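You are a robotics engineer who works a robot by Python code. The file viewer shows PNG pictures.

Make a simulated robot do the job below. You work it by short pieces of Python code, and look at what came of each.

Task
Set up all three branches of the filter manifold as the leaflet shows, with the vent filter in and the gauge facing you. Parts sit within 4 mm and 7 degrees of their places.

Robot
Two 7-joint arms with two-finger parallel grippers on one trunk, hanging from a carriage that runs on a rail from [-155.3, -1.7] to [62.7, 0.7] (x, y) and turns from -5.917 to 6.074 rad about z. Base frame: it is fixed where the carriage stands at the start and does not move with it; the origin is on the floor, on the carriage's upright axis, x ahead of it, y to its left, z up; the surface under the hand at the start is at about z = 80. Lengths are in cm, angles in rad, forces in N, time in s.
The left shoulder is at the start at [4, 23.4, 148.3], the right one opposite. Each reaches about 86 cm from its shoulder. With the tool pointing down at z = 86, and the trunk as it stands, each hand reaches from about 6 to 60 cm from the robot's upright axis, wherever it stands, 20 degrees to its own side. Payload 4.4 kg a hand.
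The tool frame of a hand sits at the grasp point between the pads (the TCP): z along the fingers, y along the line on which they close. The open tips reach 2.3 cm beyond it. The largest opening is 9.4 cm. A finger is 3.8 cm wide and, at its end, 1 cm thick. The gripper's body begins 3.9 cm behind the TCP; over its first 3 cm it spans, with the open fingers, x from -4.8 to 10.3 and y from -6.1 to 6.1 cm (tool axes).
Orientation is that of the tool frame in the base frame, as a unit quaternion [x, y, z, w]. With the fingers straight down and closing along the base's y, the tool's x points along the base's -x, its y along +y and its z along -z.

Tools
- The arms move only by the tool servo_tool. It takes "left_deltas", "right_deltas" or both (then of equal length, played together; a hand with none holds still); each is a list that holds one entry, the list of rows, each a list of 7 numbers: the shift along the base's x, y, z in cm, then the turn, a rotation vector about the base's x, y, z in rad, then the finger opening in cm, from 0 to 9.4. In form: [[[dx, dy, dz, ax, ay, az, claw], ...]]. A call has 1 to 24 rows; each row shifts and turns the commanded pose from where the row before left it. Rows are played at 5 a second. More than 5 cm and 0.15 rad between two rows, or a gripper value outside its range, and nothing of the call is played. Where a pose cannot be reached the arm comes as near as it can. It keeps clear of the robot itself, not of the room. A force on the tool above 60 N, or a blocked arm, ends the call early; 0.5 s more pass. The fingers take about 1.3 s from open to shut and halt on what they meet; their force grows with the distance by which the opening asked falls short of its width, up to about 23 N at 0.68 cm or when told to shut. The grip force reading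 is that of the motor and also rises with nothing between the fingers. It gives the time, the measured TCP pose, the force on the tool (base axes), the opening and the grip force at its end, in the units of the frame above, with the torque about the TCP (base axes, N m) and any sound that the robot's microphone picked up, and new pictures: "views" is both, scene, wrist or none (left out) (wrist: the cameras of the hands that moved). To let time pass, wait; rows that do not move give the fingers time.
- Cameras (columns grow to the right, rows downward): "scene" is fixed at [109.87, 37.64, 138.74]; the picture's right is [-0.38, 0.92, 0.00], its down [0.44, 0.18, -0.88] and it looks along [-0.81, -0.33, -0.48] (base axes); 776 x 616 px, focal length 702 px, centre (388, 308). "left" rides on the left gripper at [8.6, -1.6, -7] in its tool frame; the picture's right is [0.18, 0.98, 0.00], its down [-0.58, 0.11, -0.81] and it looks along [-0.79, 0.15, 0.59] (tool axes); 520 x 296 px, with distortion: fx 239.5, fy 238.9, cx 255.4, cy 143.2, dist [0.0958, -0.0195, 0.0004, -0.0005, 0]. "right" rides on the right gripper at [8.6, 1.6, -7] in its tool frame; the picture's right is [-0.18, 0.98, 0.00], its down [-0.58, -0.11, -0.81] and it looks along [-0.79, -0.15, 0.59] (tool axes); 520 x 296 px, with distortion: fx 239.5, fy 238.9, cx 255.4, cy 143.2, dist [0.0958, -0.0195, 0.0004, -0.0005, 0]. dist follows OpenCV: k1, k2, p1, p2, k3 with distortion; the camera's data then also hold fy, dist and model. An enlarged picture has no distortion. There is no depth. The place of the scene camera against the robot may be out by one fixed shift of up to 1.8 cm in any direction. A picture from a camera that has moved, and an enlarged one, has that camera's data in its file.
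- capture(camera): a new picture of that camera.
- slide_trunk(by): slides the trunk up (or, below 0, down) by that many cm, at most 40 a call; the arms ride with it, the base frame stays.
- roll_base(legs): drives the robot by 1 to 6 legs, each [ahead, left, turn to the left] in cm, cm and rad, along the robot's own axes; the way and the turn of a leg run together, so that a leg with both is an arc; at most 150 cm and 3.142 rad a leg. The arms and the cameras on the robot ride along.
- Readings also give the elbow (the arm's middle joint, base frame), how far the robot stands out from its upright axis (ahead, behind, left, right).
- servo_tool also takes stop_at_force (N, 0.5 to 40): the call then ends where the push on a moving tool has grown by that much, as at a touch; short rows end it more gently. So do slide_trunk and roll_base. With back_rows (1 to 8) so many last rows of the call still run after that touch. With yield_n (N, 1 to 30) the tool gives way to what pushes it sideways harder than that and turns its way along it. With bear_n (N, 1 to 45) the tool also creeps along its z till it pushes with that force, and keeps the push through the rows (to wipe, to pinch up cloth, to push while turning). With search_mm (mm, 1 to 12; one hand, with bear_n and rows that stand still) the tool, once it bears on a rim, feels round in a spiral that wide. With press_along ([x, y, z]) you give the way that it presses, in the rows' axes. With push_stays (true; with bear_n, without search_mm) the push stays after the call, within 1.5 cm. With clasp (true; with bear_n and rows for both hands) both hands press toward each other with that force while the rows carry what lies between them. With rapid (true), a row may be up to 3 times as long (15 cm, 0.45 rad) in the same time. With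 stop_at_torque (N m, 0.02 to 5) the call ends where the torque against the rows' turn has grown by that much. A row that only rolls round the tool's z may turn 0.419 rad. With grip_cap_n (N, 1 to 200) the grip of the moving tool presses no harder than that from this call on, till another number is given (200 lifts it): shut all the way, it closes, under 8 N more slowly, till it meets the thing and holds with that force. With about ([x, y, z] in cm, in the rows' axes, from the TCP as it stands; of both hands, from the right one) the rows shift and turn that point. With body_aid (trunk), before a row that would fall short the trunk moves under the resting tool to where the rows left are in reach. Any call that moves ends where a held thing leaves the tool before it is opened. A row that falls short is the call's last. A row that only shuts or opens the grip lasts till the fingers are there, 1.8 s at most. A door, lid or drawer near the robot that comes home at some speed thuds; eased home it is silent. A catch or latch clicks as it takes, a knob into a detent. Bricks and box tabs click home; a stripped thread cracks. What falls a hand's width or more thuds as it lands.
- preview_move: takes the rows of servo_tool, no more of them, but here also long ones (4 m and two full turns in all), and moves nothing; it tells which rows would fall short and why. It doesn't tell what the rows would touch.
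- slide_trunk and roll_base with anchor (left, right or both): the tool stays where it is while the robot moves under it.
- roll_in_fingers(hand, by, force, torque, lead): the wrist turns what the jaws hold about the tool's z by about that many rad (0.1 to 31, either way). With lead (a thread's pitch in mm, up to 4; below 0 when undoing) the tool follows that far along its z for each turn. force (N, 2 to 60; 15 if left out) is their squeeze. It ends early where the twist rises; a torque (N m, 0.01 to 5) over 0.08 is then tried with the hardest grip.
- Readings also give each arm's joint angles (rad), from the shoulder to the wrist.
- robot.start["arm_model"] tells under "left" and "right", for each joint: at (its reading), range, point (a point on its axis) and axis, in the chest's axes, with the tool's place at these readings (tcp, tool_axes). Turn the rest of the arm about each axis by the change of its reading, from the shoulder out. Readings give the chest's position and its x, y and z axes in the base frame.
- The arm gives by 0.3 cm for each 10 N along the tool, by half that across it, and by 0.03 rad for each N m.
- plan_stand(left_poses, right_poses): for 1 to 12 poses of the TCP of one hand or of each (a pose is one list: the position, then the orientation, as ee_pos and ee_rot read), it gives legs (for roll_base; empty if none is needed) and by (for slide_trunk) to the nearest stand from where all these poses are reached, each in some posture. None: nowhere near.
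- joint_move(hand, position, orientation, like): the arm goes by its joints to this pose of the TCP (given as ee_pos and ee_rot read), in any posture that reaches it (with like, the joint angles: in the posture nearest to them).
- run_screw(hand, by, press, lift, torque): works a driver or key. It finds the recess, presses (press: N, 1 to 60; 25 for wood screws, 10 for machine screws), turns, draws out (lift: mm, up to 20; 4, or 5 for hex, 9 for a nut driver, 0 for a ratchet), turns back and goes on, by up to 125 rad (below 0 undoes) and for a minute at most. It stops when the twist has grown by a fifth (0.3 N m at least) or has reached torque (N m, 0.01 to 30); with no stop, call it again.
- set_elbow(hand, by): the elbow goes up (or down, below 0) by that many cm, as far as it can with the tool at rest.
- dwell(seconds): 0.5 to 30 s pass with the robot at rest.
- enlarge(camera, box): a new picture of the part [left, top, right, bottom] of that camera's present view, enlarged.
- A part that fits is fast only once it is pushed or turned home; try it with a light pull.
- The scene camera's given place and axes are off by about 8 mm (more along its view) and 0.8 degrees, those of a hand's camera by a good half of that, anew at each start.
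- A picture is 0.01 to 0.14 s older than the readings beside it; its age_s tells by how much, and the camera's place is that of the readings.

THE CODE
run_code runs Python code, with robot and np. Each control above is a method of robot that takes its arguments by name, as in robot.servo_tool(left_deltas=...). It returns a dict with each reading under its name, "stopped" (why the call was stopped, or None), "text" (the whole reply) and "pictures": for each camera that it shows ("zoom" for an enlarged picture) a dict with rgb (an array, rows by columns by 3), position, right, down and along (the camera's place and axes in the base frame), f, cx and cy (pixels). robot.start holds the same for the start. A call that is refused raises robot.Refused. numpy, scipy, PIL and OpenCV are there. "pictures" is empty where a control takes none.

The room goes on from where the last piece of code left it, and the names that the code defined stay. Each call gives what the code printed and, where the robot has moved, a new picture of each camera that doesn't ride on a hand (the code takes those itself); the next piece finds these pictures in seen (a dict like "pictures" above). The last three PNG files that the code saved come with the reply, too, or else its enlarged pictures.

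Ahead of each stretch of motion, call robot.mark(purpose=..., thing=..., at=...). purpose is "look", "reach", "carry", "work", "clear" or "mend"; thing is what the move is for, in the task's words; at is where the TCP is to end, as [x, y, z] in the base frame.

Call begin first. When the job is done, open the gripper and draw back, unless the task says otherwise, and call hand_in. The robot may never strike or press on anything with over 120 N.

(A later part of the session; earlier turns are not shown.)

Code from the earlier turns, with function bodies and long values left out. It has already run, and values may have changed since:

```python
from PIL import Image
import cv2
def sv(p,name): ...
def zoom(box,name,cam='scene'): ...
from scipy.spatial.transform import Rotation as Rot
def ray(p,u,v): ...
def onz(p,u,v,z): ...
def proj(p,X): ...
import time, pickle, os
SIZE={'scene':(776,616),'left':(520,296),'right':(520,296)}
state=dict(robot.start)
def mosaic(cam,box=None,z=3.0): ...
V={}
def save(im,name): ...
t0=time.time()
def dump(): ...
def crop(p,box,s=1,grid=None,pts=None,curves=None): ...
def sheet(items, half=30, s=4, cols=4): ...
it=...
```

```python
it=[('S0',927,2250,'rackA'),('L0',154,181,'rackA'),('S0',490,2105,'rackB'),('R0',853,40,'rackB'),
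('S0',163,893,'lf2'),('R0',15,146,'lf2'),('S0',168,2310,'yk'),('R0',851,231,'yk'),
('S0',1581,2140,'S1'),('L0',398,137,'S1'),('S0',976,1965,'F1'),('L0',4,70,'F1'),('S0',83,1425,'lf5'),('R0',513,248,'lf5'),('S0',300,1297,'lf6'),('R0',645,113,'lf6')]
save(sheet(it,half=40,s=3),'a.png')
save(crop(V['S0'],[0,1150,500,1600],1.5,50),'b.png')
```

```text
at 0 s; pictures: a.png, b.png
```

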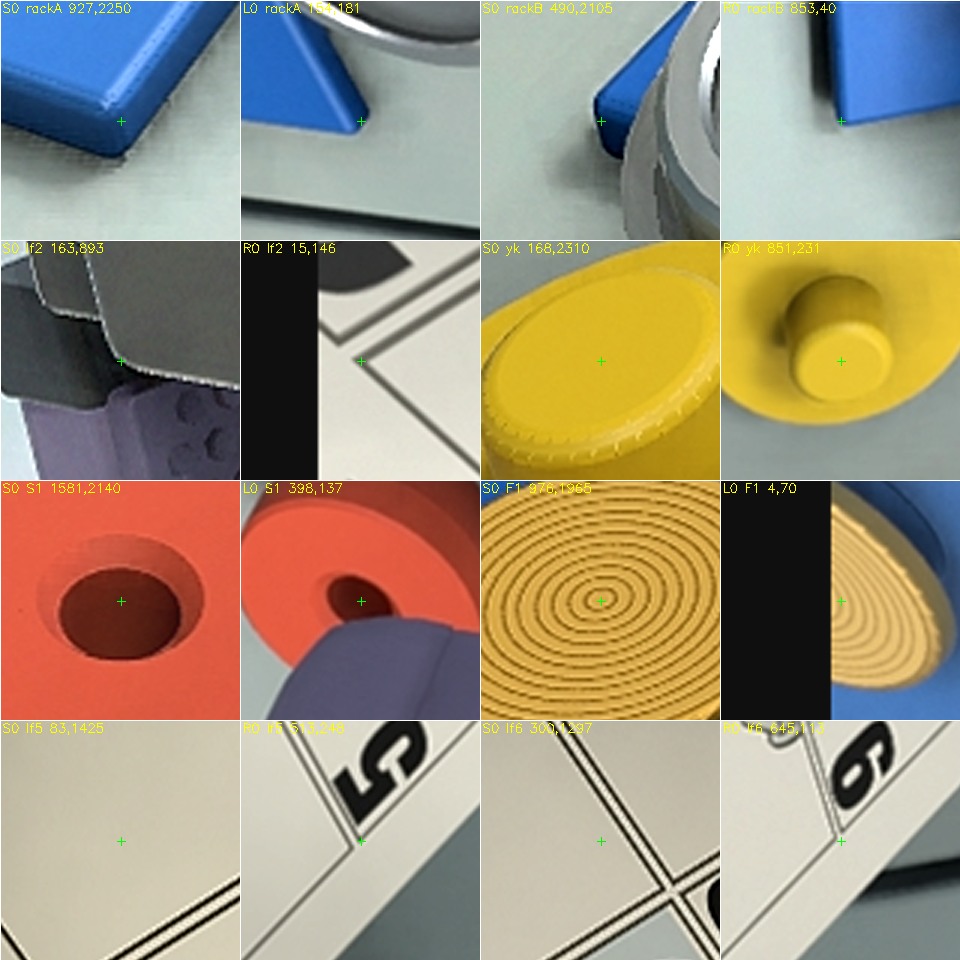

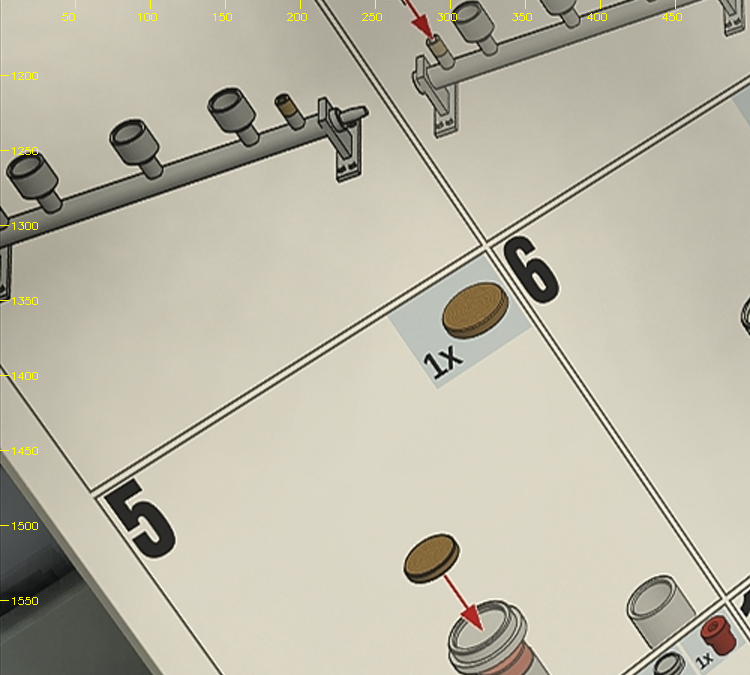

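```python
P={}; PRI={}; BL={}
def par(name,val,sig=100.,mean=None,force=False):
    if name not in P or force:
        P[name]=np.atleast_1d(np.array(val,float)).copy()
        PRI[name]=(np.atleast_1d(np.array(val if mean is None else mean,float)).copy(),np.ones(len(P[name]))*sig)
    return name
par('cam_scene',np.zeros(6),np.array([1.3]*3+[0.012]*3))
par('cam_left',np.zeros(6),np.array([.4]*3+[0.008]*3)); par('cam_right',np.zeros(6),np.array([.4]*3+[0.008]*3))
def rv(v): return cv2.Rodrigues(np.asarray(v,float))[0]
def nomct(h):
    s=-1 if h=='left' else 1
    r=np.array([-s*1.6,8.6,0]); r/=np.linalg.norm(r); hz=np.array([-8.6,-s*1.6,0]); hz/=np.linalg.norm(hz)
    sn=0.592; a=hz*np.sqrt(1-sn*sn)+np.array([0,0,sn]); return np.stack([r,np.cross(a,r),a],1),np.array([8.6,s*1.6,-7.])
def camdeps(vn):
    v=V[vn]; 
    if v['cam']=='scene': return ['cam_scene']
    return ['cam_'+v['cam'],par('n_'+vn,np.zeros(6),np.array([.04]*3+[0.001]*3))]
def campose(vn):
    v=V[vn]; R=np.stack([v['right'],v['down'],v['along']],1); t=np.array(v['position'],float)
    if v['cam']!='scene' and 'n_'+vn in P:
        n=P['n_'+vn]; R=rv(n[3:])@R; t=t+n[:3]
    c=P['cam_'+v['cam']]
    return R@rv(c[3:]),t+R@c[:3]
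def camtool(h):
    R,t=nomct(h); c=P['cam_'+h]; return R@rv(c[3:]),t+R@c[:3]
def pj(vn,X,tool=False):
    v=V[vn]; R,t=camtool(v['cam']) if tool else campose(vn)
    c=(np.atleast_2d(X)-t)@R
    return np.stack([v['cx']+v['f']*c[:,0]/c[:,2],v['cy']+v['f']*c[:,1]/c[:,2]],1)
def rays(vn,uv,tool=False):
    v=V[vn]; R,t=camtool(v['cam']) if tool else campose(vn); uv=np.atleast_2d(uv).astype(float)
    d=np.stack([(uv[:,0]-v['cx'])/v['f'],(uv[:,1]-v['cy'])/v['f'],np.ones(len(uv))],1)@R.T
    return t,d
def bp(vn,uv,z,tool=False):
    t,d=rays(vn,uv,tool); return (t+d*((z-t[2])/d[:,2])[:,None]).squeeze()
def toolpose(vn,h):
    s=V[vn]['state']; R=Rot.from_quat(s[h+'_ee_rot']).as_matrix(); t=np.array(s[h+'_ee_pos'],float)
    n=P.get('tn_%s_%s'%(vn,h),np.zeros(6)); return rv(n[3:])@R,t+n[:3]
def addpt(vn,name,uv,sig=1.5,z0=82):
    if name not in P: par(name,bp(vn,uv,z0))
    BL[('pt',vn,name)]=(camdeps(vn)+[name],lambda: (pj(vn,P[name])[0]-uv)/sig)
def addtool(vn,h,lab,fn,deps,uv,sig=1.0):
    if V[vn]['cam']==h:
        BL[('tl',vn,h,lab)]=(['cam_'+h]+deps,lambda:(pj(vn,fn(),True)[0]-uv)/sig)
    else:
        n=par('tn_%s_%s'%(vn,h),np.zeros(6),np.array([.04]*3+[0.001]*3))
        def f():
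            R,t=toolpose(vn,h); return (pj(vn,R@fn()+t)[0]-uv)/sig
        BL[('tl',vn,h,lab)]=(camdeps(vn)+deps+[n],f)
COV={}
def solve(free=None,it=6,verbose=False):
    blocks={k:b for k,b in BL.items() if free is None or any(d in free for d in b[0])}
    names=sorted({d for b in blocks.values() for d in b[0] if free is None or d in free}); off={}; n=0
    for k in names: off[k]=n; n+=len(P[k])
    for _ in range(it):
        H=np.zeros((n,n)); g=np.zeros(n); cost=0
        for k in names:
            m,s=PRI[k]; i=np.arange(off[k],off[k]+len(m)); H[i,i]+=1/s**2; g[i]+=(P[k]-m)/s**2
        for key,(deps,fn) in blocks.items():
            r=fn(); J=[]; idx=[]
            for d in dict.fromkeys(deps):
                if d not in off: continue
                for j in range(len(P[d])):
                    o=P[d][j]; P[d][j]=o+1e-5; J.append((fn()-r)/1e-5); P[d][j]=o; idx.append(off[d]+j)
            J=np.array(J).T; w=1/np.maximum(1,np.abs(r)/2.0); cost+=(w*r*r).sum()
            H[np.ix_(idx,idx)]+=J.T@(J*w[:,None]); g[idx]+=J.T@(w*r)
        dx=-np.linalg.solve(H,g)
        for k in names: P[k]+=dx[off[k]:off[k]+len(P[k])]
        if np.abs(dx).max()<2e-4: break
    sd=np.sqrt(np.diag(np.linalg.inv(H)))
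    for k in names: COV[k]=sd[off[k]:off[k]+len(P[k])]
    if verbose:
        for key,(d,fn) in blocks.items():
            r=fn()
            if np.sqrt((r**2).mean())>verbose: print(key,np.round(r,1) if len(r)<4 else round(float(np.sqrt((r**2).mean())),2))
    return cost
def show(*names):
    for k in names: print(k,np.round(P[k],4 if k.startswith('cam') else 3),'+-',np.round(COV.get(k,0),4 if k.startswith('cam') else 3))
par('scr',[2.5,4.0,2.4,-4.6],2.); par('tip',[1.85,0.03,2.3],np.array([.1,.1,.03]))
def scr(i,sx): return lambda: np.array([sx*P['scr'][0],[-P['scr'][1],-P['scr'][2],P['scr'][2],P['scr'][1]][i],P['scr'][3]])
def tip(sx,sy,w): return lambda: np.array([sx*P['tip'][0],sy*(w/2+P['tip'][1]),P['tip'][2]])
for i,uv in enumerate([(356.2,577.5),(566.3,591.8),(1010.5,623.6),(1170.3,634.7)]): addtool('L0','left','s%d'%i,scr(i,1),['scr'],uv,.6)
for i,uv in enumerate([(299.3,684),(464.2,673.4),(918.8,644.3),(1132.8,630.5)]): addtool('R0','right','s%d'%i,scr(i,1),['scr'],uv,.6)
for i,uv in enumerate([(2206,945.9),(2281.3,957.1),(2473.2,983.9),(2554.5,995.4)]): addtool('S0','left','s%d'%i,scr(i,-1),['scr'],uv,.8)
for i,uv in [(2,(339.3,879.5)),(3,(396.5,889.2))]: addtool('S0','right','s%d'%i,scr(i,-1),['scr'],uv,.8)
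for vn,h,sx,sy,uv in [('L0','left',1,-1,(452.5,150)),('L0','left',1,1,(1035,243)),('L0','left',-1,1,(942.5,378)),
   ('R0','right',1,-1,(434.5,272.5)),('R0','right',-1,-1,(523.5,404.5)),('R0','right',1,1,(1019.5,184.5)),
   ('S0','left',-1,-1,(2147,1193.5)),('S0','left',-1,1,(2545,1263)),('S0','right',-1,-1,(214,1086)),('S0','right',1,-1,(314.5,1034))]:
    addtool(vn,h,'t%d%d'%(sx,sy),tip(sx,sy,9.4),['tip'],uv,1.5)
for n,obs in {'lf5':[('S0',(60.3,1477.5)),('R0',(510,250))],'lf2':[('S0',(160,1068)),('R0',(12.5,145))],'yk':[('S0',(168,2310)),('R0',(851.5,231.5))],
  'rackA':[('S0',(923,2246)),('L0',(151,183))],'rackB':[('S0',(491,2101)),('R0',(855,39))],'B1c':[('S0',(608,2085)),('R0',(1002,91))],'B2c':[('S0',(1246,1975)),('L0',(160,108))],'S1c':[('S0',(1580.7,2138.5)),('L0',(395.7,137.5))]}.items():
    for vn,uv in obs: addpt(vn,n,uv,2.0)
print(solve(it=15,verbose=0.9))
show('cam_scene','cam_left','cam_right','scr','tip','lf5','lf2','yk','rackA','rackB','B1c','B2c','S1c')
for h in('left','right'): print(camtool(h)[1])
print(campose('S0')[1])
```

```text
7.605376200871808
cam_scene [-3.9250e-01  4.3410e-01 -1.0302e+00  9.4000e-03 -9.0000e-04  1.0000e-03] +- [0.2468 0.2247 0.116  0.0032 0.003  0.0012]
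cam_left [-0.187   0.0408 -0.4776 -0.0057  0.0035 -0.0014] +- [0.0192 0.0492 0.0586 0.0039 0.0018 0.0012]
cam_right [-0.0304 -0.2961 -0.3897  0.0096  0.0032  0.0009] +- [0.0226 0.0475 0.0579 0.0036 0.0022 0.0011]
scr [ 2.615  3.933  2.157 -4.796] +- [0.048 0.011 0.007 0.043]
tip [1.849 0.072 2.302] +- [0.017 0.019 0.03 ]
lf5 [ 66.092 -25.602  96.398] +- [0.074 0.091 0.094]
lf2 [ 56.18  -29.904 103.923] +- [0.058 0.105 0.086]
yk [ 78.816 -12.731  82.698] +- [0.103 0.116 0.147]
rackA [68.396  2.116 80.513] +- [0.128 0.109 0.169]
rackB [ 68.745 -11.851  80.692] +- [0.101 0.096 0.135]
B1c [70.232 -5.756 84.957] +- [0.098 0.084 0.115]
B2c [60.098  7.615 84.725] +- [0.116 0.084 0.132]
S1c [60.712 17.73  83.169] +- [0.126 0.071 0.137]
[ 8.92044598 -1.84983017 -7.3156483 ]
[ 9.0866758   1.65961128 -6.99204228]
[111.0483131   37.70030865 138.84870933]
at 0 s; pictures: none, as the robot has not moved
```

```python
def grid2(ims,cols):
    h=max(i.shape[0] for i in ims); w=max(i.shape[1] for i in ims)
    T=[np.pad(i,((0,h-i.shape[0]+2),(0,w-i.shape[1]+2),(0,0)),constant_values=255) for i in ims]
    while len(T)%cols: T.append(np.zeros_like(T[0]))
    return np.vstack([np.hstack(T[i:i+cols]) for i in range(0,len(T),cols)])
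def zm(cam,box,name):
    V[name]=mosaic(cam,box,z=6); return V[name]
for n,b in {'z1':[330,245,395,340],'z2':[380,200,450,260],'z3':[495,315,545,380],'z4':[440,285,495,355],'z5':[470,395,525,440],'z6':[265,345,355,400]}.items():
    zm('scene',b,n)
def around(vn,X,hw,hh=None,s=1,grid=None,**k):
    u,v=pj(vn,X)[0]; hh=hh or hw; return crop(V[vn],[u-hw,v-hh,u+hw,v+hh],s,grid,**k)
save(grid2([around('z1',[14,-7,86],130,170,2,25),around('z2',[-13,-7,86],130,170,2,25)],2),'a.png')
save(grid2([around('z3',[19,21.5,80.5],120,90,2.5,25),around('z5',[33,21.5,81],120,100,2.5,25),around('z6',[37.3,-8.8,83],110,100,2.5,25),around('z6',[37.3,-0.9,82],110,100,2.5,25)],2),'b.png')
```

```text
at 0 s; pictures: a.png, b.png
```

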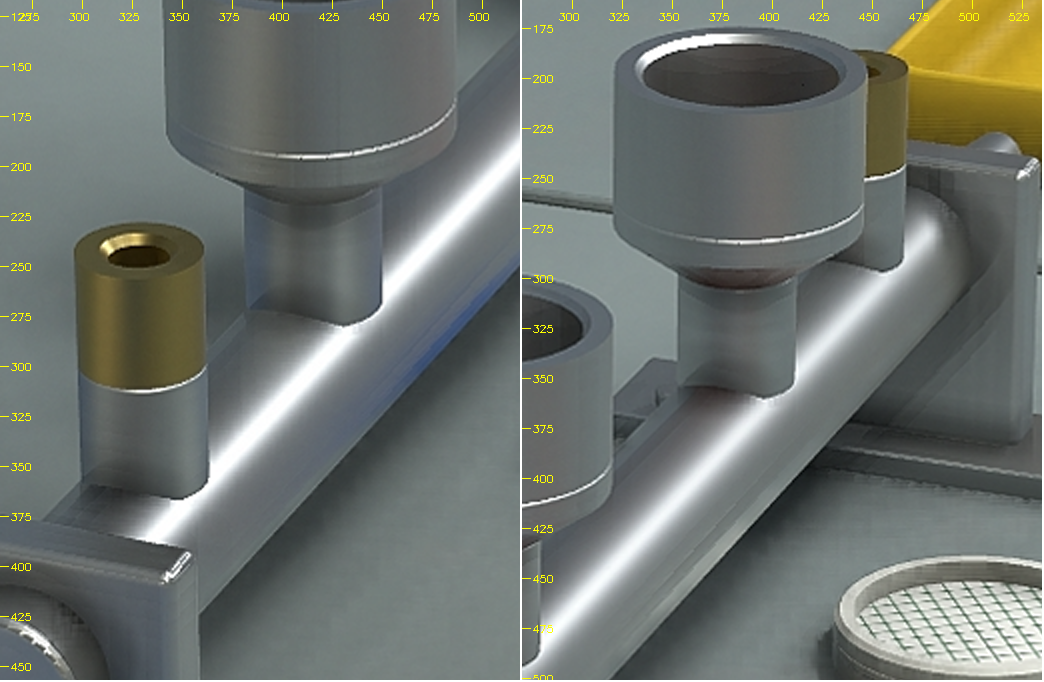

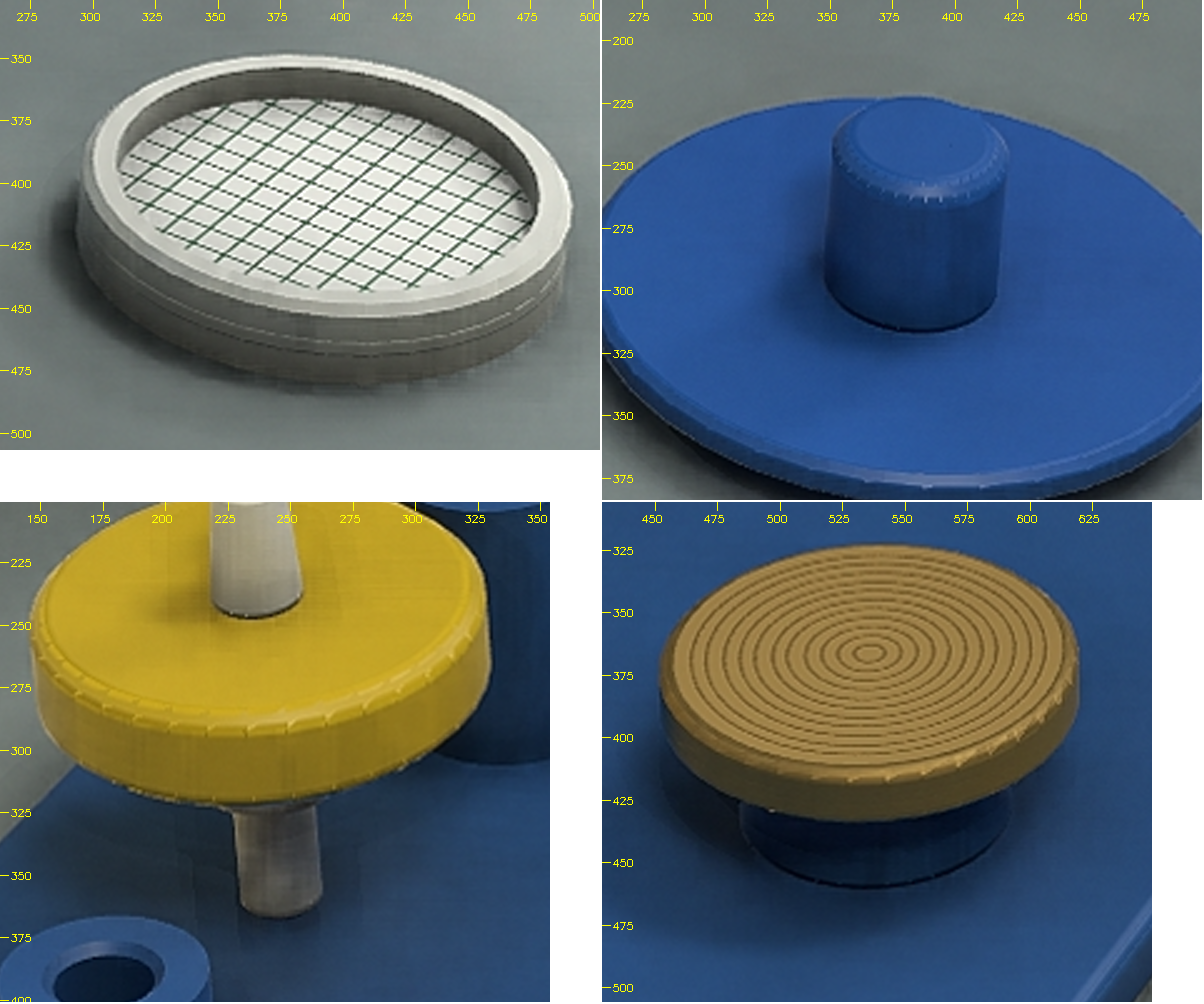

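```python
from scipy import ndimage as ndi
TY={}; OB={}
def deftype(t,circ):
    TY[t]={}
    for n,(z,r,arcs) in circ.items():
        TY[t][n]=arcs; par('c_%s_%s'%(t,n),[z,r],np.array([0.3,0.2]),force=True)
def defobj(o,t,xyz,zs=0.03,ts=1e-4,table=False):
    OB[o]=t; par('o_'+o,list(xyz)+[0,0],np.array([5,5,zs if not table else 3,ts,ts]),force=True)
    for k in [k for k in BL if k[0] in('c','tab') and k[2]==o]: del BL[k]
    if table: BL[('tab',None,o)]=(['o_'+o,'table'],lambda:(P['o_'+o][2:3]-P['table'])/0.01)
par('table',[80.0],0.3)
def oframe(o):
    p=P['o_'+o]; return rv([p[3],p[4],0]),p[:3]
def cpts(o,n,ang):
    z,r=P['c_%s_%s'%(OB[o],n)]; R,t=oframe(o)
    return np.stack([r*np.cos(ang),r*np.sin(ang),np.full(len(ang),z)],1)@R.T+t
def arcang(vn,o,n,step=6):
    d=campose(vn)[1]-P['o_'+o][:3]; a0=np.arctan2(d[1],d[0])
    return np.concatenate([a0+np.radians(np.arange(a,b+1e-6,step)) for a,b in TY[OB[o]][n]])
GR={}
def grads(vn):
    if vn not in GR:
        if len(GR)>6: GR.pop(next(iter(GR)))
        im=np.sqrt(V[vn]['rgb'].astype(np.float32)+6)*16; im=cv2.GaussianBlur(im,(0,0),0.9)
        GR[vn]=(cv2.Sobel(im,cv2.CV_32F,1,0,ksize=3)/8,cv2.Sobel(im,cv2.CV_32F,0,1,ksize=3)/8)
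    return GR[vn]
def gnorm(vn,q,nrm):
    gx,gy=grads(vn); mx,my=q[...,0].astype(np.float32),q[...,1].astype(np.float32)
    a=cv2.remap(gx,mx,my,cv2.INTER_LINEAR); b=cv2.remap(gy,mx,my,cv2.INTER_LINEAR)
    return np.linalg.norm(a*nrm[...,0:1]+b*nrm[...,1:2],axis=-1)
def curve(vn,o,n,ang=None):
    if ang is None: ang=arcang(vn,o,n)
    q=pj(vn,cpts(o,n,ang)); t=pj(vn,cpts(o,n,ang+1e-3))-q; t/=np.linalg.norm(t,axis=1)[:,None]
    return ang,q,np.stack([t[:,1],-t[:,0]],1)
def gripmask(vn):
    v=V[vn]
    if 'mask' in v: return v['mask']
    m=(v['rgb'].max(2)==0).astype(np.uint8)
    if v['cam']!='scene':
        w=v['width']/2
        for s in(-1,1):
            for (y0,y1,z0,z1) in[(w-.03,w+1.1,0.3,2.33),(w-.03,w+1.5,-4,0.6)]:
                c=np.array([[x,s*y,z] for x in(-1.92,1.92) for y in(y0,y1) for z in(z0,z1)])
                cv2.fillConvexPoly(m,cv2.convexHull(pj(vn,c,True).astype(np.int32)),1)
        c=np.array([[x,y,z] for x in(-2.6,2.65) for y in(-4.9,4.9) for z in(-3.85,-8)])
        cv2.fillConvexPoly(m,cv2.convexHull(pj(vn,c,True).astype(np.int32)),1)
    v['mask']=cv2.dilate(m,np.ones((5,5),np.uint8)); return v['mask']
def visible(vn,q):
    m=gripmask(vn); h,w=m.shape; u=np.round(q).astype(int); ok=(u[:,0]>4)&(u[:,0]<w-5)&(u[:,1]>4)&(u[:,1]<h-5)
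    ok[ok]=m[u[ok,1],u[ok,0]]==0; return ok
def coarse(vn,o,names,rng):
    C=[curve(vn,o,n) for n in names]; q=np.vstack([c[1] for c in C]); nr=np.vstack([c[2] for c in C]); ok=visible(vn,q); q,nr=q[ok],nr[ok]
    if len(q)<6: return np.zeros(2)
    d=np.stack(np.meshgrid(np.arange(-rng,rng+1),np.arange(-rng,rng+1)),-1).reshape(-1,2)
    g=np.sqrt(gnorm(vn,q[None]+d[:,None],np.broadcast_to(nr,(len(d),)+nr.shape))).sum(1); return d[g.argmax()].astype(float)
def snap(vn,o,n,k,shift=(0,0),sig=1.0,arcs=None):
    ang,q,nr=curve(vn,o,n); q=q+shift; ok=visible(vn,q); key=('c',vn,o,n); BL.pop(key,None)
    if ok.sum()<4: return
    ang,q,nr=ang[ok],q[ok],nr[ok]; s=np.arange(-k,k+.01,0.25)
    g=gnorm(vn,q[:,None]+nr[:,None]*s[None,:,None],np.broadcast_to(nr[:,None],(len(q),len(s),2)))
    pk=np.zeros_like(g); pk[:,1:-1]=g[:,1:-1]*((g[:,1:-1]>=g[:,:-2])&(g[:,1:-1]>=g[:,2:]))
    i=(pk*np.exp(-0.5*(s/k)**2)).argmax(1); good=pk[np.arange(len(i)),i]>1.0
    if good.sum()<4: return
    e=(q+nr*s[i][:,None])[good]; ang,nr=ang[good],nr[good]; sg=sig*max(1,np.sqrt(len(e)/6))
    V[vn].setdefault('edges',{})[(o,n)]=e
    def f():
        r=((pj(vn,cpts(o,n,ang))-e)*nr).sum(1); return r/np.sqrt(1+np.abs(r)/1.0*0.5)/sg
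    BL[key]=(camdeps(vn)+['o_'+o,'c_%s_%s'%(OB[o],n)],f)
def fit(vn,o,names=None,rng=12,dims=False,ks=(4,3,2.5,2.5),sig=0.7,extra=()):
    names=names or list(TY[OB[o]]); sh=coarse(vn,o,names,rng) if rng else np.zeros(2)
    free=['o_'+o]+(['c_%s_%s'%(OB[o],n) for n in names] if dims else [])+list(extra)
    for k in ks:
        for n in names: snap(vn,o,n,k,sh,sig)
        solve(set(free),it=3); sh=np.zeros(2)
    rs=[BL[('c',vn,o,n)][1]() for n in names if ('c',vn,o,n) in BL]
    return [round(float(np.sqrt((r**2).mean())*sig*max(1,np.sqrt(len(r)/6))),2) for r in rs]
def ov(vn,o,size=380,names=None,margin=14):
    names=names or list(TY[OB[o]]); full=np.vstack([pj(vn,cpts(o,n,np.linspace(0,6.28,30))) for n in TY[OB[o]]])
    lo,hi=full.min(0)-margin,full.max(0)+margin; c=(lo+hi)/2; h=(hi-lo).max()/2
    im=crop(V[vn],[c[0]-h,c[1]-h,c[0]+h,c[1]+h],size/(2*h),None,None,[curve(vn,o,n)[1] for n in names])
    cv2.putText(im,vn+' '+o,(3,12),0,0.45,(255,255,0),1); return im
ALL=[(0,354)]; FAR=[(100,260)]; NEAR=[(-80,80)]
deftype('S',{'top':(3.15,1.9,FAR),'ch':(3.2,.66,ALL),'fl':(2.15,1.9,NEAR),'bot':(0.1,1.5,[(-65,65)])})
deftype('B',{'in':(4.8,2.0,ALL),'out':(4.75,2.35,[(120,240)]),'flb':(3.75,2.65,NEAR),'flt':(4.15,2.65,[(-100,100)]),'tip':(0.05,0.45,[(-70,70)])})
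deftype('F',{'top':(.55,1.85,FAR),'bot':(0.05,1.88,NEAR)})
deftype('M',{'top':(.8,2.35,FAR),'in':(.8,2.05,ALL),'bot':(0.0,2.4,[(-70,70)])})
deftype('U',{'top':(7.2,2.6,FAR),'tin':(7.2,2.4,ALL),'bot':(0,2.65,[(-75,75)]),'sk':(2.0,2.65,[(-110,110)])})
deftype('L',{'top':(.7,2.8,[(90,150),(210,270)]),'bot':(.45,2.8,NEAR),'kb':(.75,.8,NEAR),'kt':(2.3,.7,FAR)})
deftype('V',{'top':(3.5,1.95,[(100,155),(205,260)]),'bot':(2.6,1.95,[(-80,-20),(20,80)]),'tip':(0.05,.38,[(-70,70)]),'nb':(3.55,.42,NEAR),'nt':(4.9,.3,FAR)})
init={'S1':(1581,2140,83.2),'S2':(2090,1292,83.2),'S3':(1826,1152,83.2),'B1':(608,2085,84.8),'B2':(1246,1975,84.8),'B3':(1584,1334,84.8),
'F1':(976,1964.5,82.5),'F2':(1113,1800,82.5),'F3':(1337,1527,82.5),'M1':(2081,1450,80.8),'M2':(1648,1299,80.8),'M3':(1735,1026,80.8),
'U1':(1716,1753,87.2),'U2':(1868,1207,87.2),'U3':(2028,985,87.2),'L1':(1985,1622,82.3),'L2':(1613,1145,82.3),'L3':(1251,1152,82.3),'V':(1139,1406,85.4)}
for o,(u,v,z) in init.items():
    X=bp('S0',(u,v),z); z0={'F':81.95,'V':80.5}.get(o[0],80.0)
    defobj(o,o[0],[X[0],X[1],z0],zs=0.02,table=z0==80)
save(grid2([ov('S0',o) for o in['S1','B2','F1','M1','U1','L1','V','U2','L2']],3),'a.png')
```

```text
at 0 s; pictures: a.png
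```

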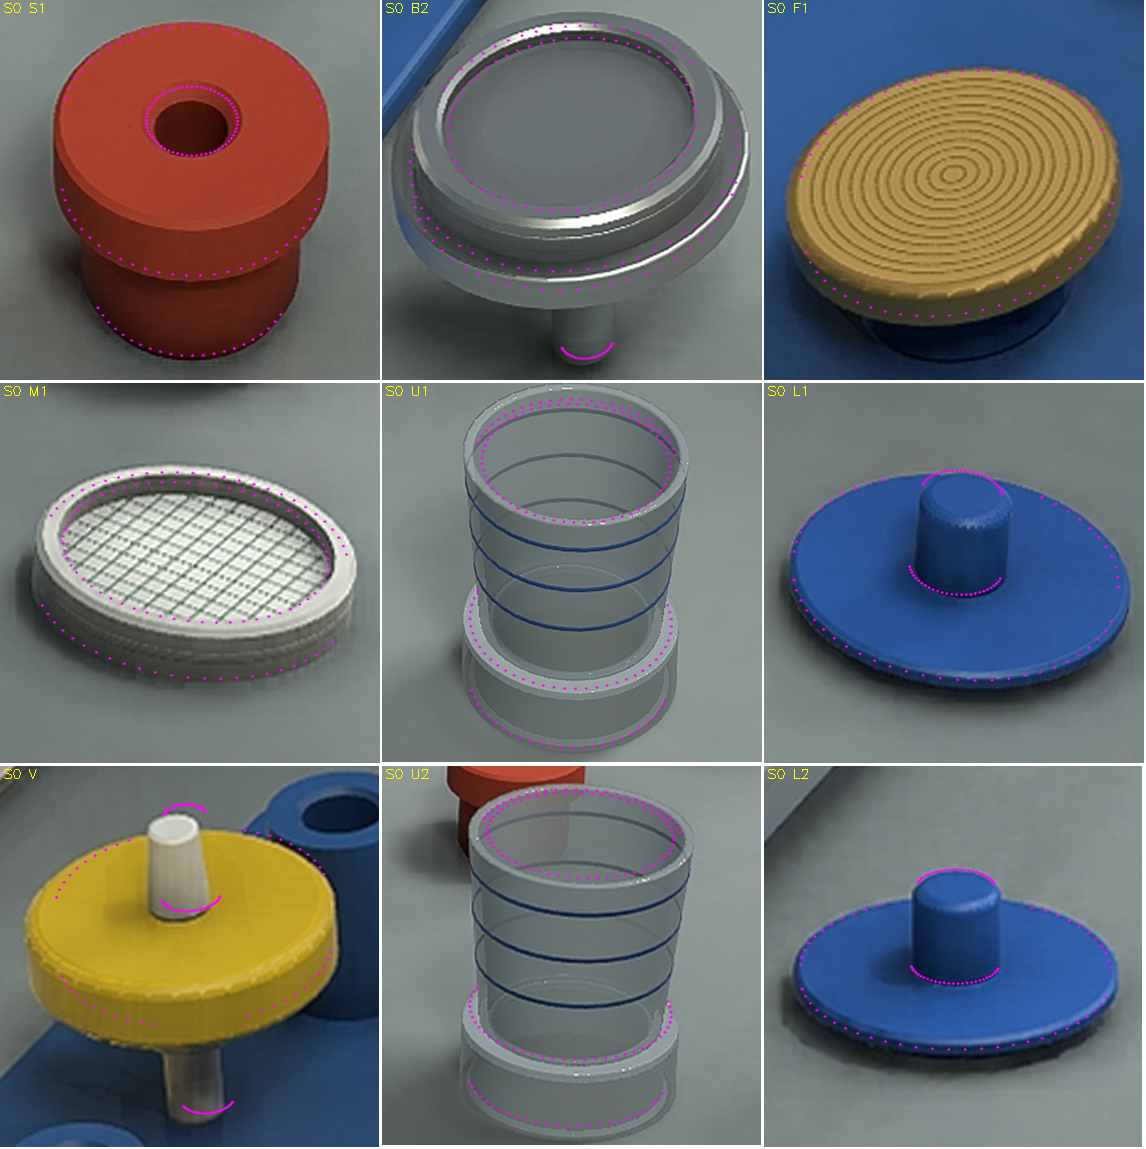

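```python
deftype('S',{'top':(3.15,1.9,FAR),'ch':(3.2,.7,ALL),'fl':(2.1,1.9,NEAR),'bot':(0.08,1.52,[(-65,65)])})
deftype('B',{'in':(4.8,2.08,ALL),'out':(4.8,2.45,[(120,240)]),'flb':(3.55,2.85,NEAR),'tip':(0.03,0.45,[(-70,70)])})
deftype('F',{'top':(.55,1.9,FAR),'bot':(-0.03,1.9,NEAR)})
deftype('M',{'top':(.9,2.5,FAR),'in':(.9,2.2,ALL),'bot':(0.03,2.5,[(-70,70)])})
deftype('U',{'top':(7.35,2.9,FAR),'tin':(7.35,2.68,ALL),'bot':(0,2.93,[(-75,75)]),'sk':(2.0,2.93,[(-110,110)])})
deftype('L',{'top':(.65,2.9,[(90,150),(210,270)]),'bot':(.35,2.9,NEAR),'kb':(.72,.82,NEAR),'kt':(2.25,.72,FAR)})
deftype('V',{'top':(3.5,2.0,[(100,155),(205,260)]),'bot':(2.55,2.0,[(-80,-20),(20,80)]),'tip':(0.05,.38,[(-70,70)]),'nb':(3.58,.42,NEAR),'nt':(4.9,.3,FAR)})
for t in 'SBMUL':
    n={'B':'tip'}.get(t,'bot'); k='c_%s_%s'%(t,n)
    if t!='L': PRI[k][1][0]=0.03
PRI['c_F_top'][1][0]=0.01; PRI['c_L_kb'][1][0]=0.1; PRI['c_V_tip'][1][0]=0.03
for o in init: print(o,fit('S0',o,rng=12),end=' ')
for rep in range(3):
    for t in 'SBFMULV':
        os_=[o for o in init if o[0]==t and o not in('M2','S3')]
        for o in os_:
            for n in TY[t]: snap('S0',o,n,3.0,sig=.7)
        solve(set(['o_'+o for o in os_]+['c_%s_%s'%(t,n) for n in TY[t]]))
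print()
for o in init: print(o,fit('S0',o,rng=0,ks=(2.5,2)),P['o_'+o][:3].round(2))
for t in TY: print(t,{n:P['c_%s_%s'%(t,n)].round(2).tolist() for n in TY[t]})
save(grid2([ov('S0',o) for o in['S1','B2','F1','M1','U1','L1','V','U2','B3']],3),'a.png')
```

```text
S1 [1.02, 0.94, 0.94, 1.15] S2 [1.26, 0.8, 0.71, 1.2] S3 [0.94, 0.44, 1.1, 0.8] B1 [0.91, 1.03, 1.03, 1.1] B2 [0.79, 0.78, 1.14, 0.27] B3 [0.93, 0.77, 0.61] F1 [0.6, 0.74] F2 [0.49, 0.64] F3 [0.5, 0.62] M1 [0.66, 0.82, 0.77] M2 [0.68, 0.8, 0.68] M3 [0.96, 1.08, 0.87] U1 [0.38, 0.75, 0.83, 0.77] U2 [0.66, 0.52, 0.84, 1.13] U3 [0.87, 0.82, 0.85, 0.65] L1 [0.41, 0.53, 0.45, 0.58] L2 [0.35, 0.51, 0.42, 0.33] L3 [0.25, 0.69, 0.41, 0.33] V [1.26, 0.37, 0.29, 0.61] 
S1 [0.35, 0.4, 0.26, 0.49] [60.78 17.77 80.  ]
S2 [0.34, 0.31, 0.36, 0.75] [10.36 19.96 80.  ]
S3 [0.32, 0.25, 0.44, 0.72] [ 2.13  6.14 80.  ]
B1 [0.64, 0.72, 0.75, 0.61] [70.01 -5.97 80.  ]
B2 [0.59, 0.56, 0.78, 0.39] [60.3   7.63 80.  ]
B3 [0.52, 0.91, 0.58] [23.97  3.11 80.  ]
F1 [0.42, 0.23] [60.6  -1.02 81.95]
F2 [0.4, 0.23] [52.53 -1.19 81.95]
F3 [0.36, 0.3] [36.54 -1.35 81.95]
M1 [0.81, 0.69, 0.42] [18.73 21.6  80.  ]
M2 [0.95, 0.78, 0.54] [14.05  1.97 80.  ]
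M3 [0.57, 0.93, 0.74] [-14.43  -4.05  80.  ]
U1 [0.64, 0.27, 0.55, 0.37] [48.95 17.27 80.  ]
U2 [0.84, 0.32, 0.87, 0.56] [14.56 11.57 80.  ]
U3 [0.69, 0.53, 0.76, 0.32] [-9.89 12.01 80.  ]
L1 [0.31, 0.7, 0.23, 0.49] [33.07 21.58 80.  ]
L2 [0.27, 0.46, 0.25, 0.3] [ 3.48 -3.6  80.  ]
L3 [0.31, 0.45, 0.2, 0.3] [ 10.39 -18.6   80.  ]
V [0.32, 0.69, 0.24, 0.24, 0.13] [36.26 -9.54 80.5 ]
S {'top': [3.17, 1.97], 'ch': [3.24, 0.73], 'fl': [2.11, 1.98], 'bot': [0.04, 1.54]}
B {'in': [4.81, 2.06], 'out': [4.77, 2.53], 'flb': [3.45, 2.84], 'tip': [0.03, 0.44]}
F {'top': [0.55, 1.94], 'bot': [0.05, 1.98]}
M {'top': [0.84, 2.51], 'in': [0.91, 2.23], 'bot': [0.06, 2.51]}
U {'top': [7.34, 2.93], 'tin': [7.41, 2.65], 'bot': [0.0, 2.88], 'sk': [1.93, 2.83]}
L {'top': [0.67, 2.92], 'bot': [0.4, 2.86], 'kb': [0.71, 0.77], 'kt': [2.27, 0.73]}
V {'top': [3.49, 2.13], 'bot': [2.31, 1.85], 'tip': [0.05, 0.38], 'nb': [3.62, 0.44], 'nt': [4.86, 0.34]}
at 0 s; pictures: a.png
```

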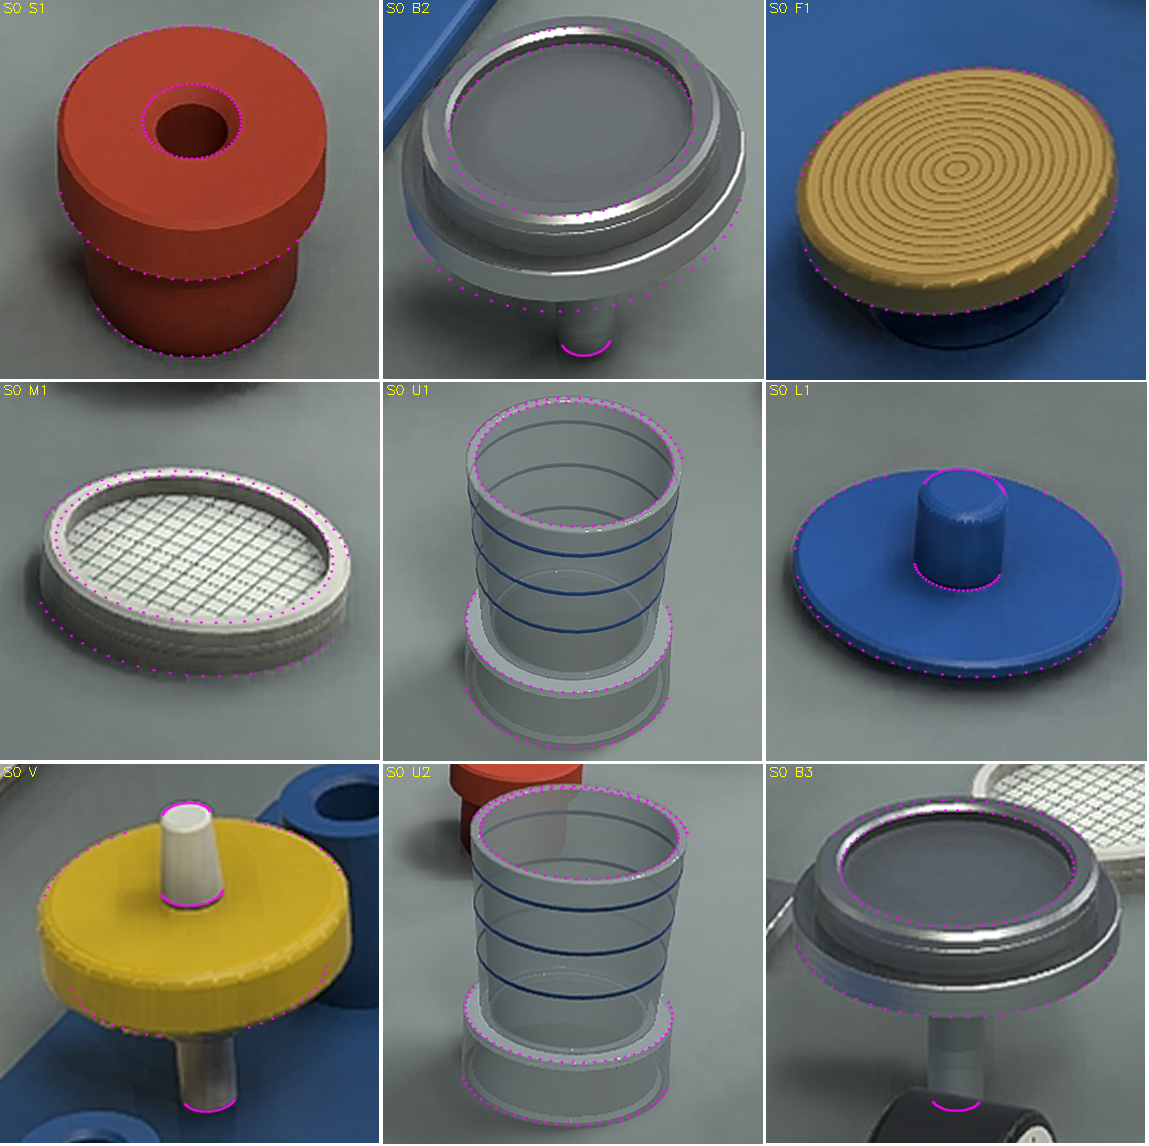

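```python
for n,uv in {'fL':(1247,1333),'fR':(1489,1378),'fRb':(1512,1352),'gR':(1803,992),'gRb':(1816,972),'G':(1577,1634)}.items(): print(n,bp('S0',uv,80).round(2))
print('tops', bp('S0',(1247,1327),80.3).round(2), bp('S0',(1277,1295),80.3).round(2),bp('S0',(1627,941),80.3).round(2))
def ony(vn,uv,y):
    t,d=rays(vn,uv); return (t+d*((y-t[1])/d[:,1])[:,None]).squeeze()
for n,uv in {'pV':(1409,1124),'c1':(1466,1025),'c2':(1568,926),'c3':(1655,843),'pG':(1693,845)}.items():
    print(n,[ony('S0',uv,y).round(2) for y in(-7.2,-7.5,-7.8)])
zm('scene',[370,350,420,415],'z7'); zm('scene',[280,470,345,535],'z8'); zm('scene',[305,290,385,350],'z9')
save(grid2([around('z7',[35.8,7.6,83.5],120,200,2,25),around('z8',[60.3,7.63,83],180,200,2,25)],2),'a.png')
```

```text
fL [ 21.54 -13.02  80.  ]
fR [21.07 -2.17 80.  ]
fRb [18.78 -2.12 80.  ]
gR [-22.04  -2.64  80.  ]
gRb [-24.95  -2.83  80.  ]
G [35.99  7.7  80.  ]
tops [ 21.55 -13.    80.3 ] [ 18.63 -13.1   80.3 ] [-24.55 -13.66  80.3 ]
pV [array([17.44, -7.2 , 88.95]), array([16.81, -7.5 , 88.62]), array([16.19, -7.8 , 88.29])]
c1 [array([11.61, -7.2 , 91.  ]), array([10.94, -7.5 , 90.68]), array([10.28, -7.8 , 90.36])]
c2 [array([ 0.13, -7.2 , 91.25]), array([-0.61, -7.5 , 90.93]), array([-1.36, -7.8 , 90.61])]
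c3 [array([-11.18,  -7.2 ,  91.42]), array([-12. ,  -7.5,  91.1]), array([-12.82,  -7.8 ,  90.79])]
pG [array([-16.78,  -7.2 ,  89.42]), array([-17.64,  -7.5 ,  89.09]), array([-18.49,  -7.8 ,  88.76])]
at 0 s; pictures: a.png
```

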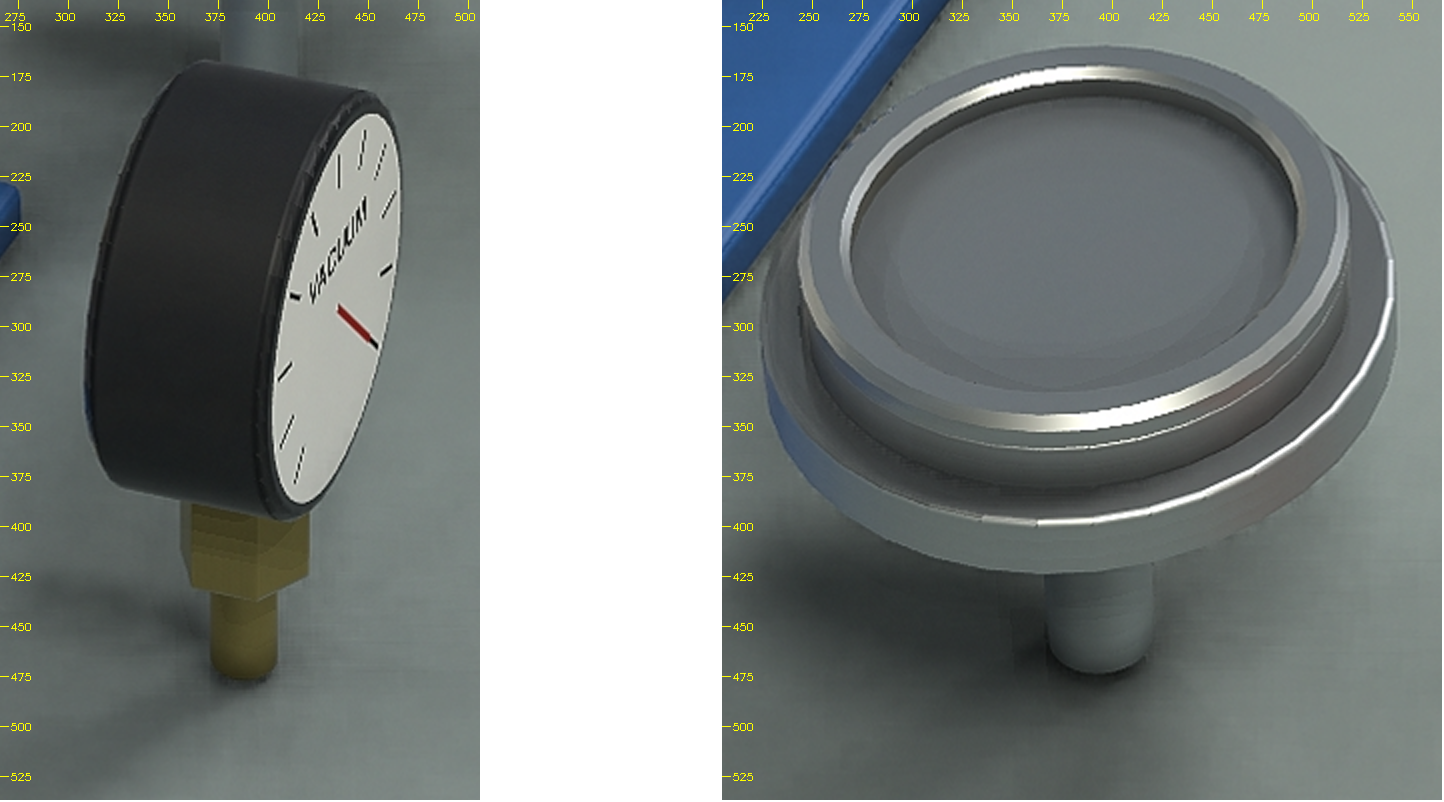

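```python
def pv(h,*wps):
    cur=np.array(state[h+'_ee_pos']); rows=[]
    for w in wps:
        rows.append(list(np.array(w[:3])-cur)+[0,0,0,6]); cur=np.array(w[:3])
    try: return robot.preview_move(**{h+'_deltas':[rows]})['text']
    except robot.Refused as e: return 'REF '+str(e)
for x in (16,5,-2,-10,-15,-20):
    print(x,pv('left',(36,7.7,100),(x,-8,100),(x,-8,93),(x,-8,105))[:260])
for p in [(36.3,-9.5,85),(44,-6,85.8),(48,-1,84),(55,7.6,85.8),(55,17.8,84.5),(10.4,-18.6,83.2),(2,6,84.5),(-10,12,86),(10,20,84.5)]:
    print(p,pv('left',(p[0],p[1],98),p)[:200])
print(bp('S0',(1271,843),80), bp('S0',(409,2020),80),bp('S0',(1121,1350),80))
print(ony('S0',(1271,745),-38.3))
```

```text
16 every row is in reach
5 every row is in reach
-2 every row is in reach
-10 every row is in reach
-15 every row is in reach
-20 every row is in reach
(36.3, -9.5, 85) every row is in reach
(44, -6, 85.8) every row is in reach
(48, -1, 84) every row is in reach
(55, 7.6, 85.8) left hand would fall short: row 2 (row 2: the arm is stretched; short by 0.8 cm and 0.0 rad; the last pose is in reach with the trunk moved by -10.0 cm; with body_aid the robot looks for a place from 
(55, 17.8, 84.5) every row is in reach
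(10.4, -18.6, 83.2) left hand would fall short: row 2 (row 2: the arm would meet the robot's body; short by 12.3 cm and 0.0 rad; the last pose is in reach with the trunk moved by -15.0 cm; with body_aid the robot looks f
(2, 6, 84.5) every row is in reach
(-10, 12, 86) every row is in reach
(10, 20, 84.5) every row is in reach
[-31.82880057 -39.57707005  80.        ] [ 66.59667121 -16.85684401  80.        ] [ 24.7760094  -17.20245763  80.        ]
[-30.07763242 -38.3         86.84696504]
at 0 s; pictures: scene
```

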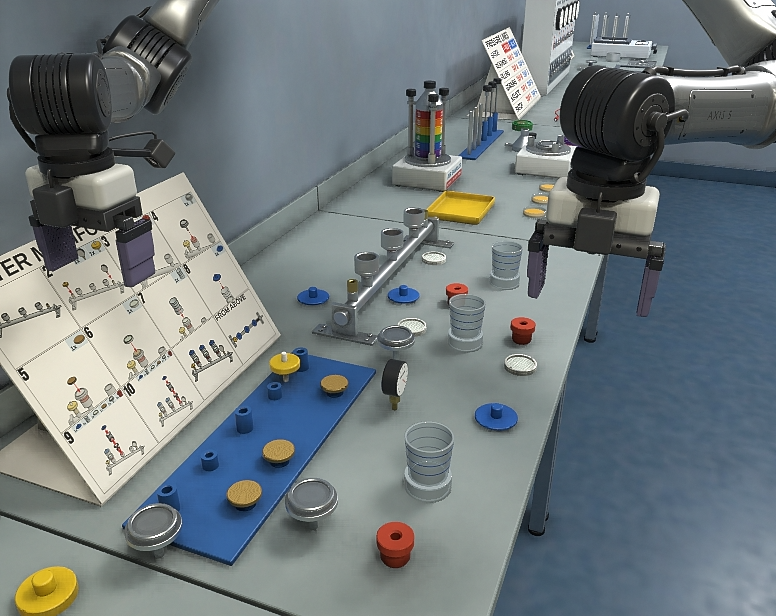

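```python
R0=Rot.from_quat([0,1,0,0])
cmd={h:dict(p=np.array(state[h+'_ee_pos'],float),R=R0,w=9.4) for h in('left','right')}
LOG=[]
def upd(r,quiet=False,h='left'):
    for k,v in r.items():
        if k not in('pictures',): state[k]=v
    LOG.append({k:v for k,v in r.items() if k!='pictures'})
    if not quiet:
        e=(Rot.from_quat(r[h+'_ee_rot'])*cmd[h]['R'].inv()).as_rotvec()
        print('t',r['t'],'stop',r['stopped'],'pos',r[h+'_ee_pos'],'dcmd',(np.array(r[h+'_ee_pos'])-cmd[h]['p']).round(2),'drot',e.round(3),'F',r[h+'_contact_force'],'w',r[h+'_width'],'g',r[h+'_gripper_force'],'elb',r[h+'_elbow'],'q',r[h+'_joint angles'],'chest',r['chest position'])
        known=('t','left_','right_','trunk travel','robot x','stands out','chest')
        for l in r['text'].split('\n'):
            if l.strip() and not l.startswith(known[1:]) and not l.startswith('t:'): print('  >>',l)
    return r
def polyline(p0,wps,rad=4.0):
    pts=[np.array(p0,float)]+[np.array(w,float) for w in wps]; out=[pts[0]]
    for i in range(1,len(pts)-1):
        a,b,c=pts[i-1],pts[i],pts[i+1]; la,lc=np.linalg.norm(b-a),np.linalg.norm(c-b)
        rr=rad[i-1] if np.ndim(rad) else rad
        r1=min(rr,la*(0.5 if i>1 else 0.6)); r2=min(rr*1.5,lc*(0.5 if i<len(pts)-2 else 0.6))
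        s,e=b+(a-b)/la*r1,b+(c-b)/lc*r2
        out+=[(1-t)**2*s+2*t*(1-t)*b+t*t*e for t in np.linspace(0,1,12)]
    out.append(pts[-1]); return np.array(out)
def plan(h,wps,R=None,w=None,v=4.0,rad=4.0,acc=1.0,rspan=(0,1),wspan=(0,1),vend=None):
    c=cmd[h]; R=R or c['R']; w=c['w'] if w is None else w
    pl=polyline(c['p'],wps,rad); s=np.r_[0,np.cumsum(np.linalg.norm(np.diff(pl,axis=0),axis=1))]; L=s[-1]
    dr=(R*c['R'].inv()).as_rotvec()
    for n in range(1,200):
        i=np.arange(n)+0.5; sp=np.minimum(v,np.minimum(i*acc+0.2*acc,(n-i)*(vend or acc)+0.1*acc))
        if sp.sum()<L: continue
        u=np.cumsum(sp)/sp.sum(); ur=np.clip((u-rspan[0])/(rspan[1]-rspan[0]),0,1)
        if np.linalg.norm(dr)*np.diff(np.r_[0,ur]).max()<0.145: break
    pos=np.stack([np.interp(u*L,s,pl[:,k]) for k in range(3)],1); uw=np.clip((u-wspan[0])/(wspan[1]-wspan[0]),0,1)
    ws=np.where(u>=wspan[0],w,c['w']) if w!=c['w'] else np.full(n,w)
    rows=np.c_[np.diff(np.vstack([c['p'],pos]),axis=0),np.diff(np.r_[0,ur])[:,None]*dr,ws]
    poses=[(pos[k],Rot.from_rotvec(ur[k]*dr)*c['R'],ws[k]) for k in range(n)]
    return rows,poses
def go(h,wps,R=None,w=None,opts=None,quiet=False,**k):
    rows,poses=plan(h,wps,R,w,**k); assert len(rows)<=24,len(rows)
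    cmd[h].update(p=poses[-1][0].copy(),R=poses[-1][1],w=float(poses[-1][2]))
    r=robot.servo_tool(**{h+'_deltas':[rows.tolist()]},**(opts or {})); return upd(r,quiet,h)
rows,poses=plan('left',[(36.3,-9.5,99),(36.3,-9.5,92.3)],w=6.0,rad=5)
print(len(rows)); print(np.array([p[0] for p in poses]).round(1).tolist())
robot.mark(purpose='reach',thing='vent filter',at=[36.3,-9.5,84.9])
r=go('left',[(36.3,-9.5,99),(36.3,-9.5,92.3)],w=6.0,rad=5)
V['L1']=mosaic('left',[0,0,520,190],z=3); save(V['L1'],'a.png')
```

```text
17
[[45.4, 31.8, 108.9], [45.1, 30.3, 108.5], [44.6, 27.9, 107.9], [43.8, 24.6, 107.2], [43.1, 21.1, 106.3], [42.3, 17.5, 105.5], [41.5, 14.0, 104.6], [40.7, 10.5, 103.8], [39.9, 6.9, 102.9], [39.1, 3.4, 102.1], [38.4, -0.2, 101.2], [37.6, -3.7, 100.4], [36.8, -7.1, 99.2], [36.4, -9.2, 96.7], [36.3, -9.5, 94.3], [36.3, -9.5, 92.9], [36.3, -9.5, 92.3]]
t 3.9 stop None pos [36.32, -9.59, 92.24] dcmd [ 0.02 -0.09 -0.06] drot [-0.002  0.     0.   ] F [0.4, -0.6, 0.4] w 5.99 g 0.0 elb [19.24, 17.67, 114.1] q [0.379, -0.082, -1.084, 1.222, 0.297, -1.478, 1.033] chest [-0.02, -0.1, 148.21]
  >> left joints allow a turn about the tool's z of: [4.712, -0.698]
at 4 s; pictures: scene, a.png
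```

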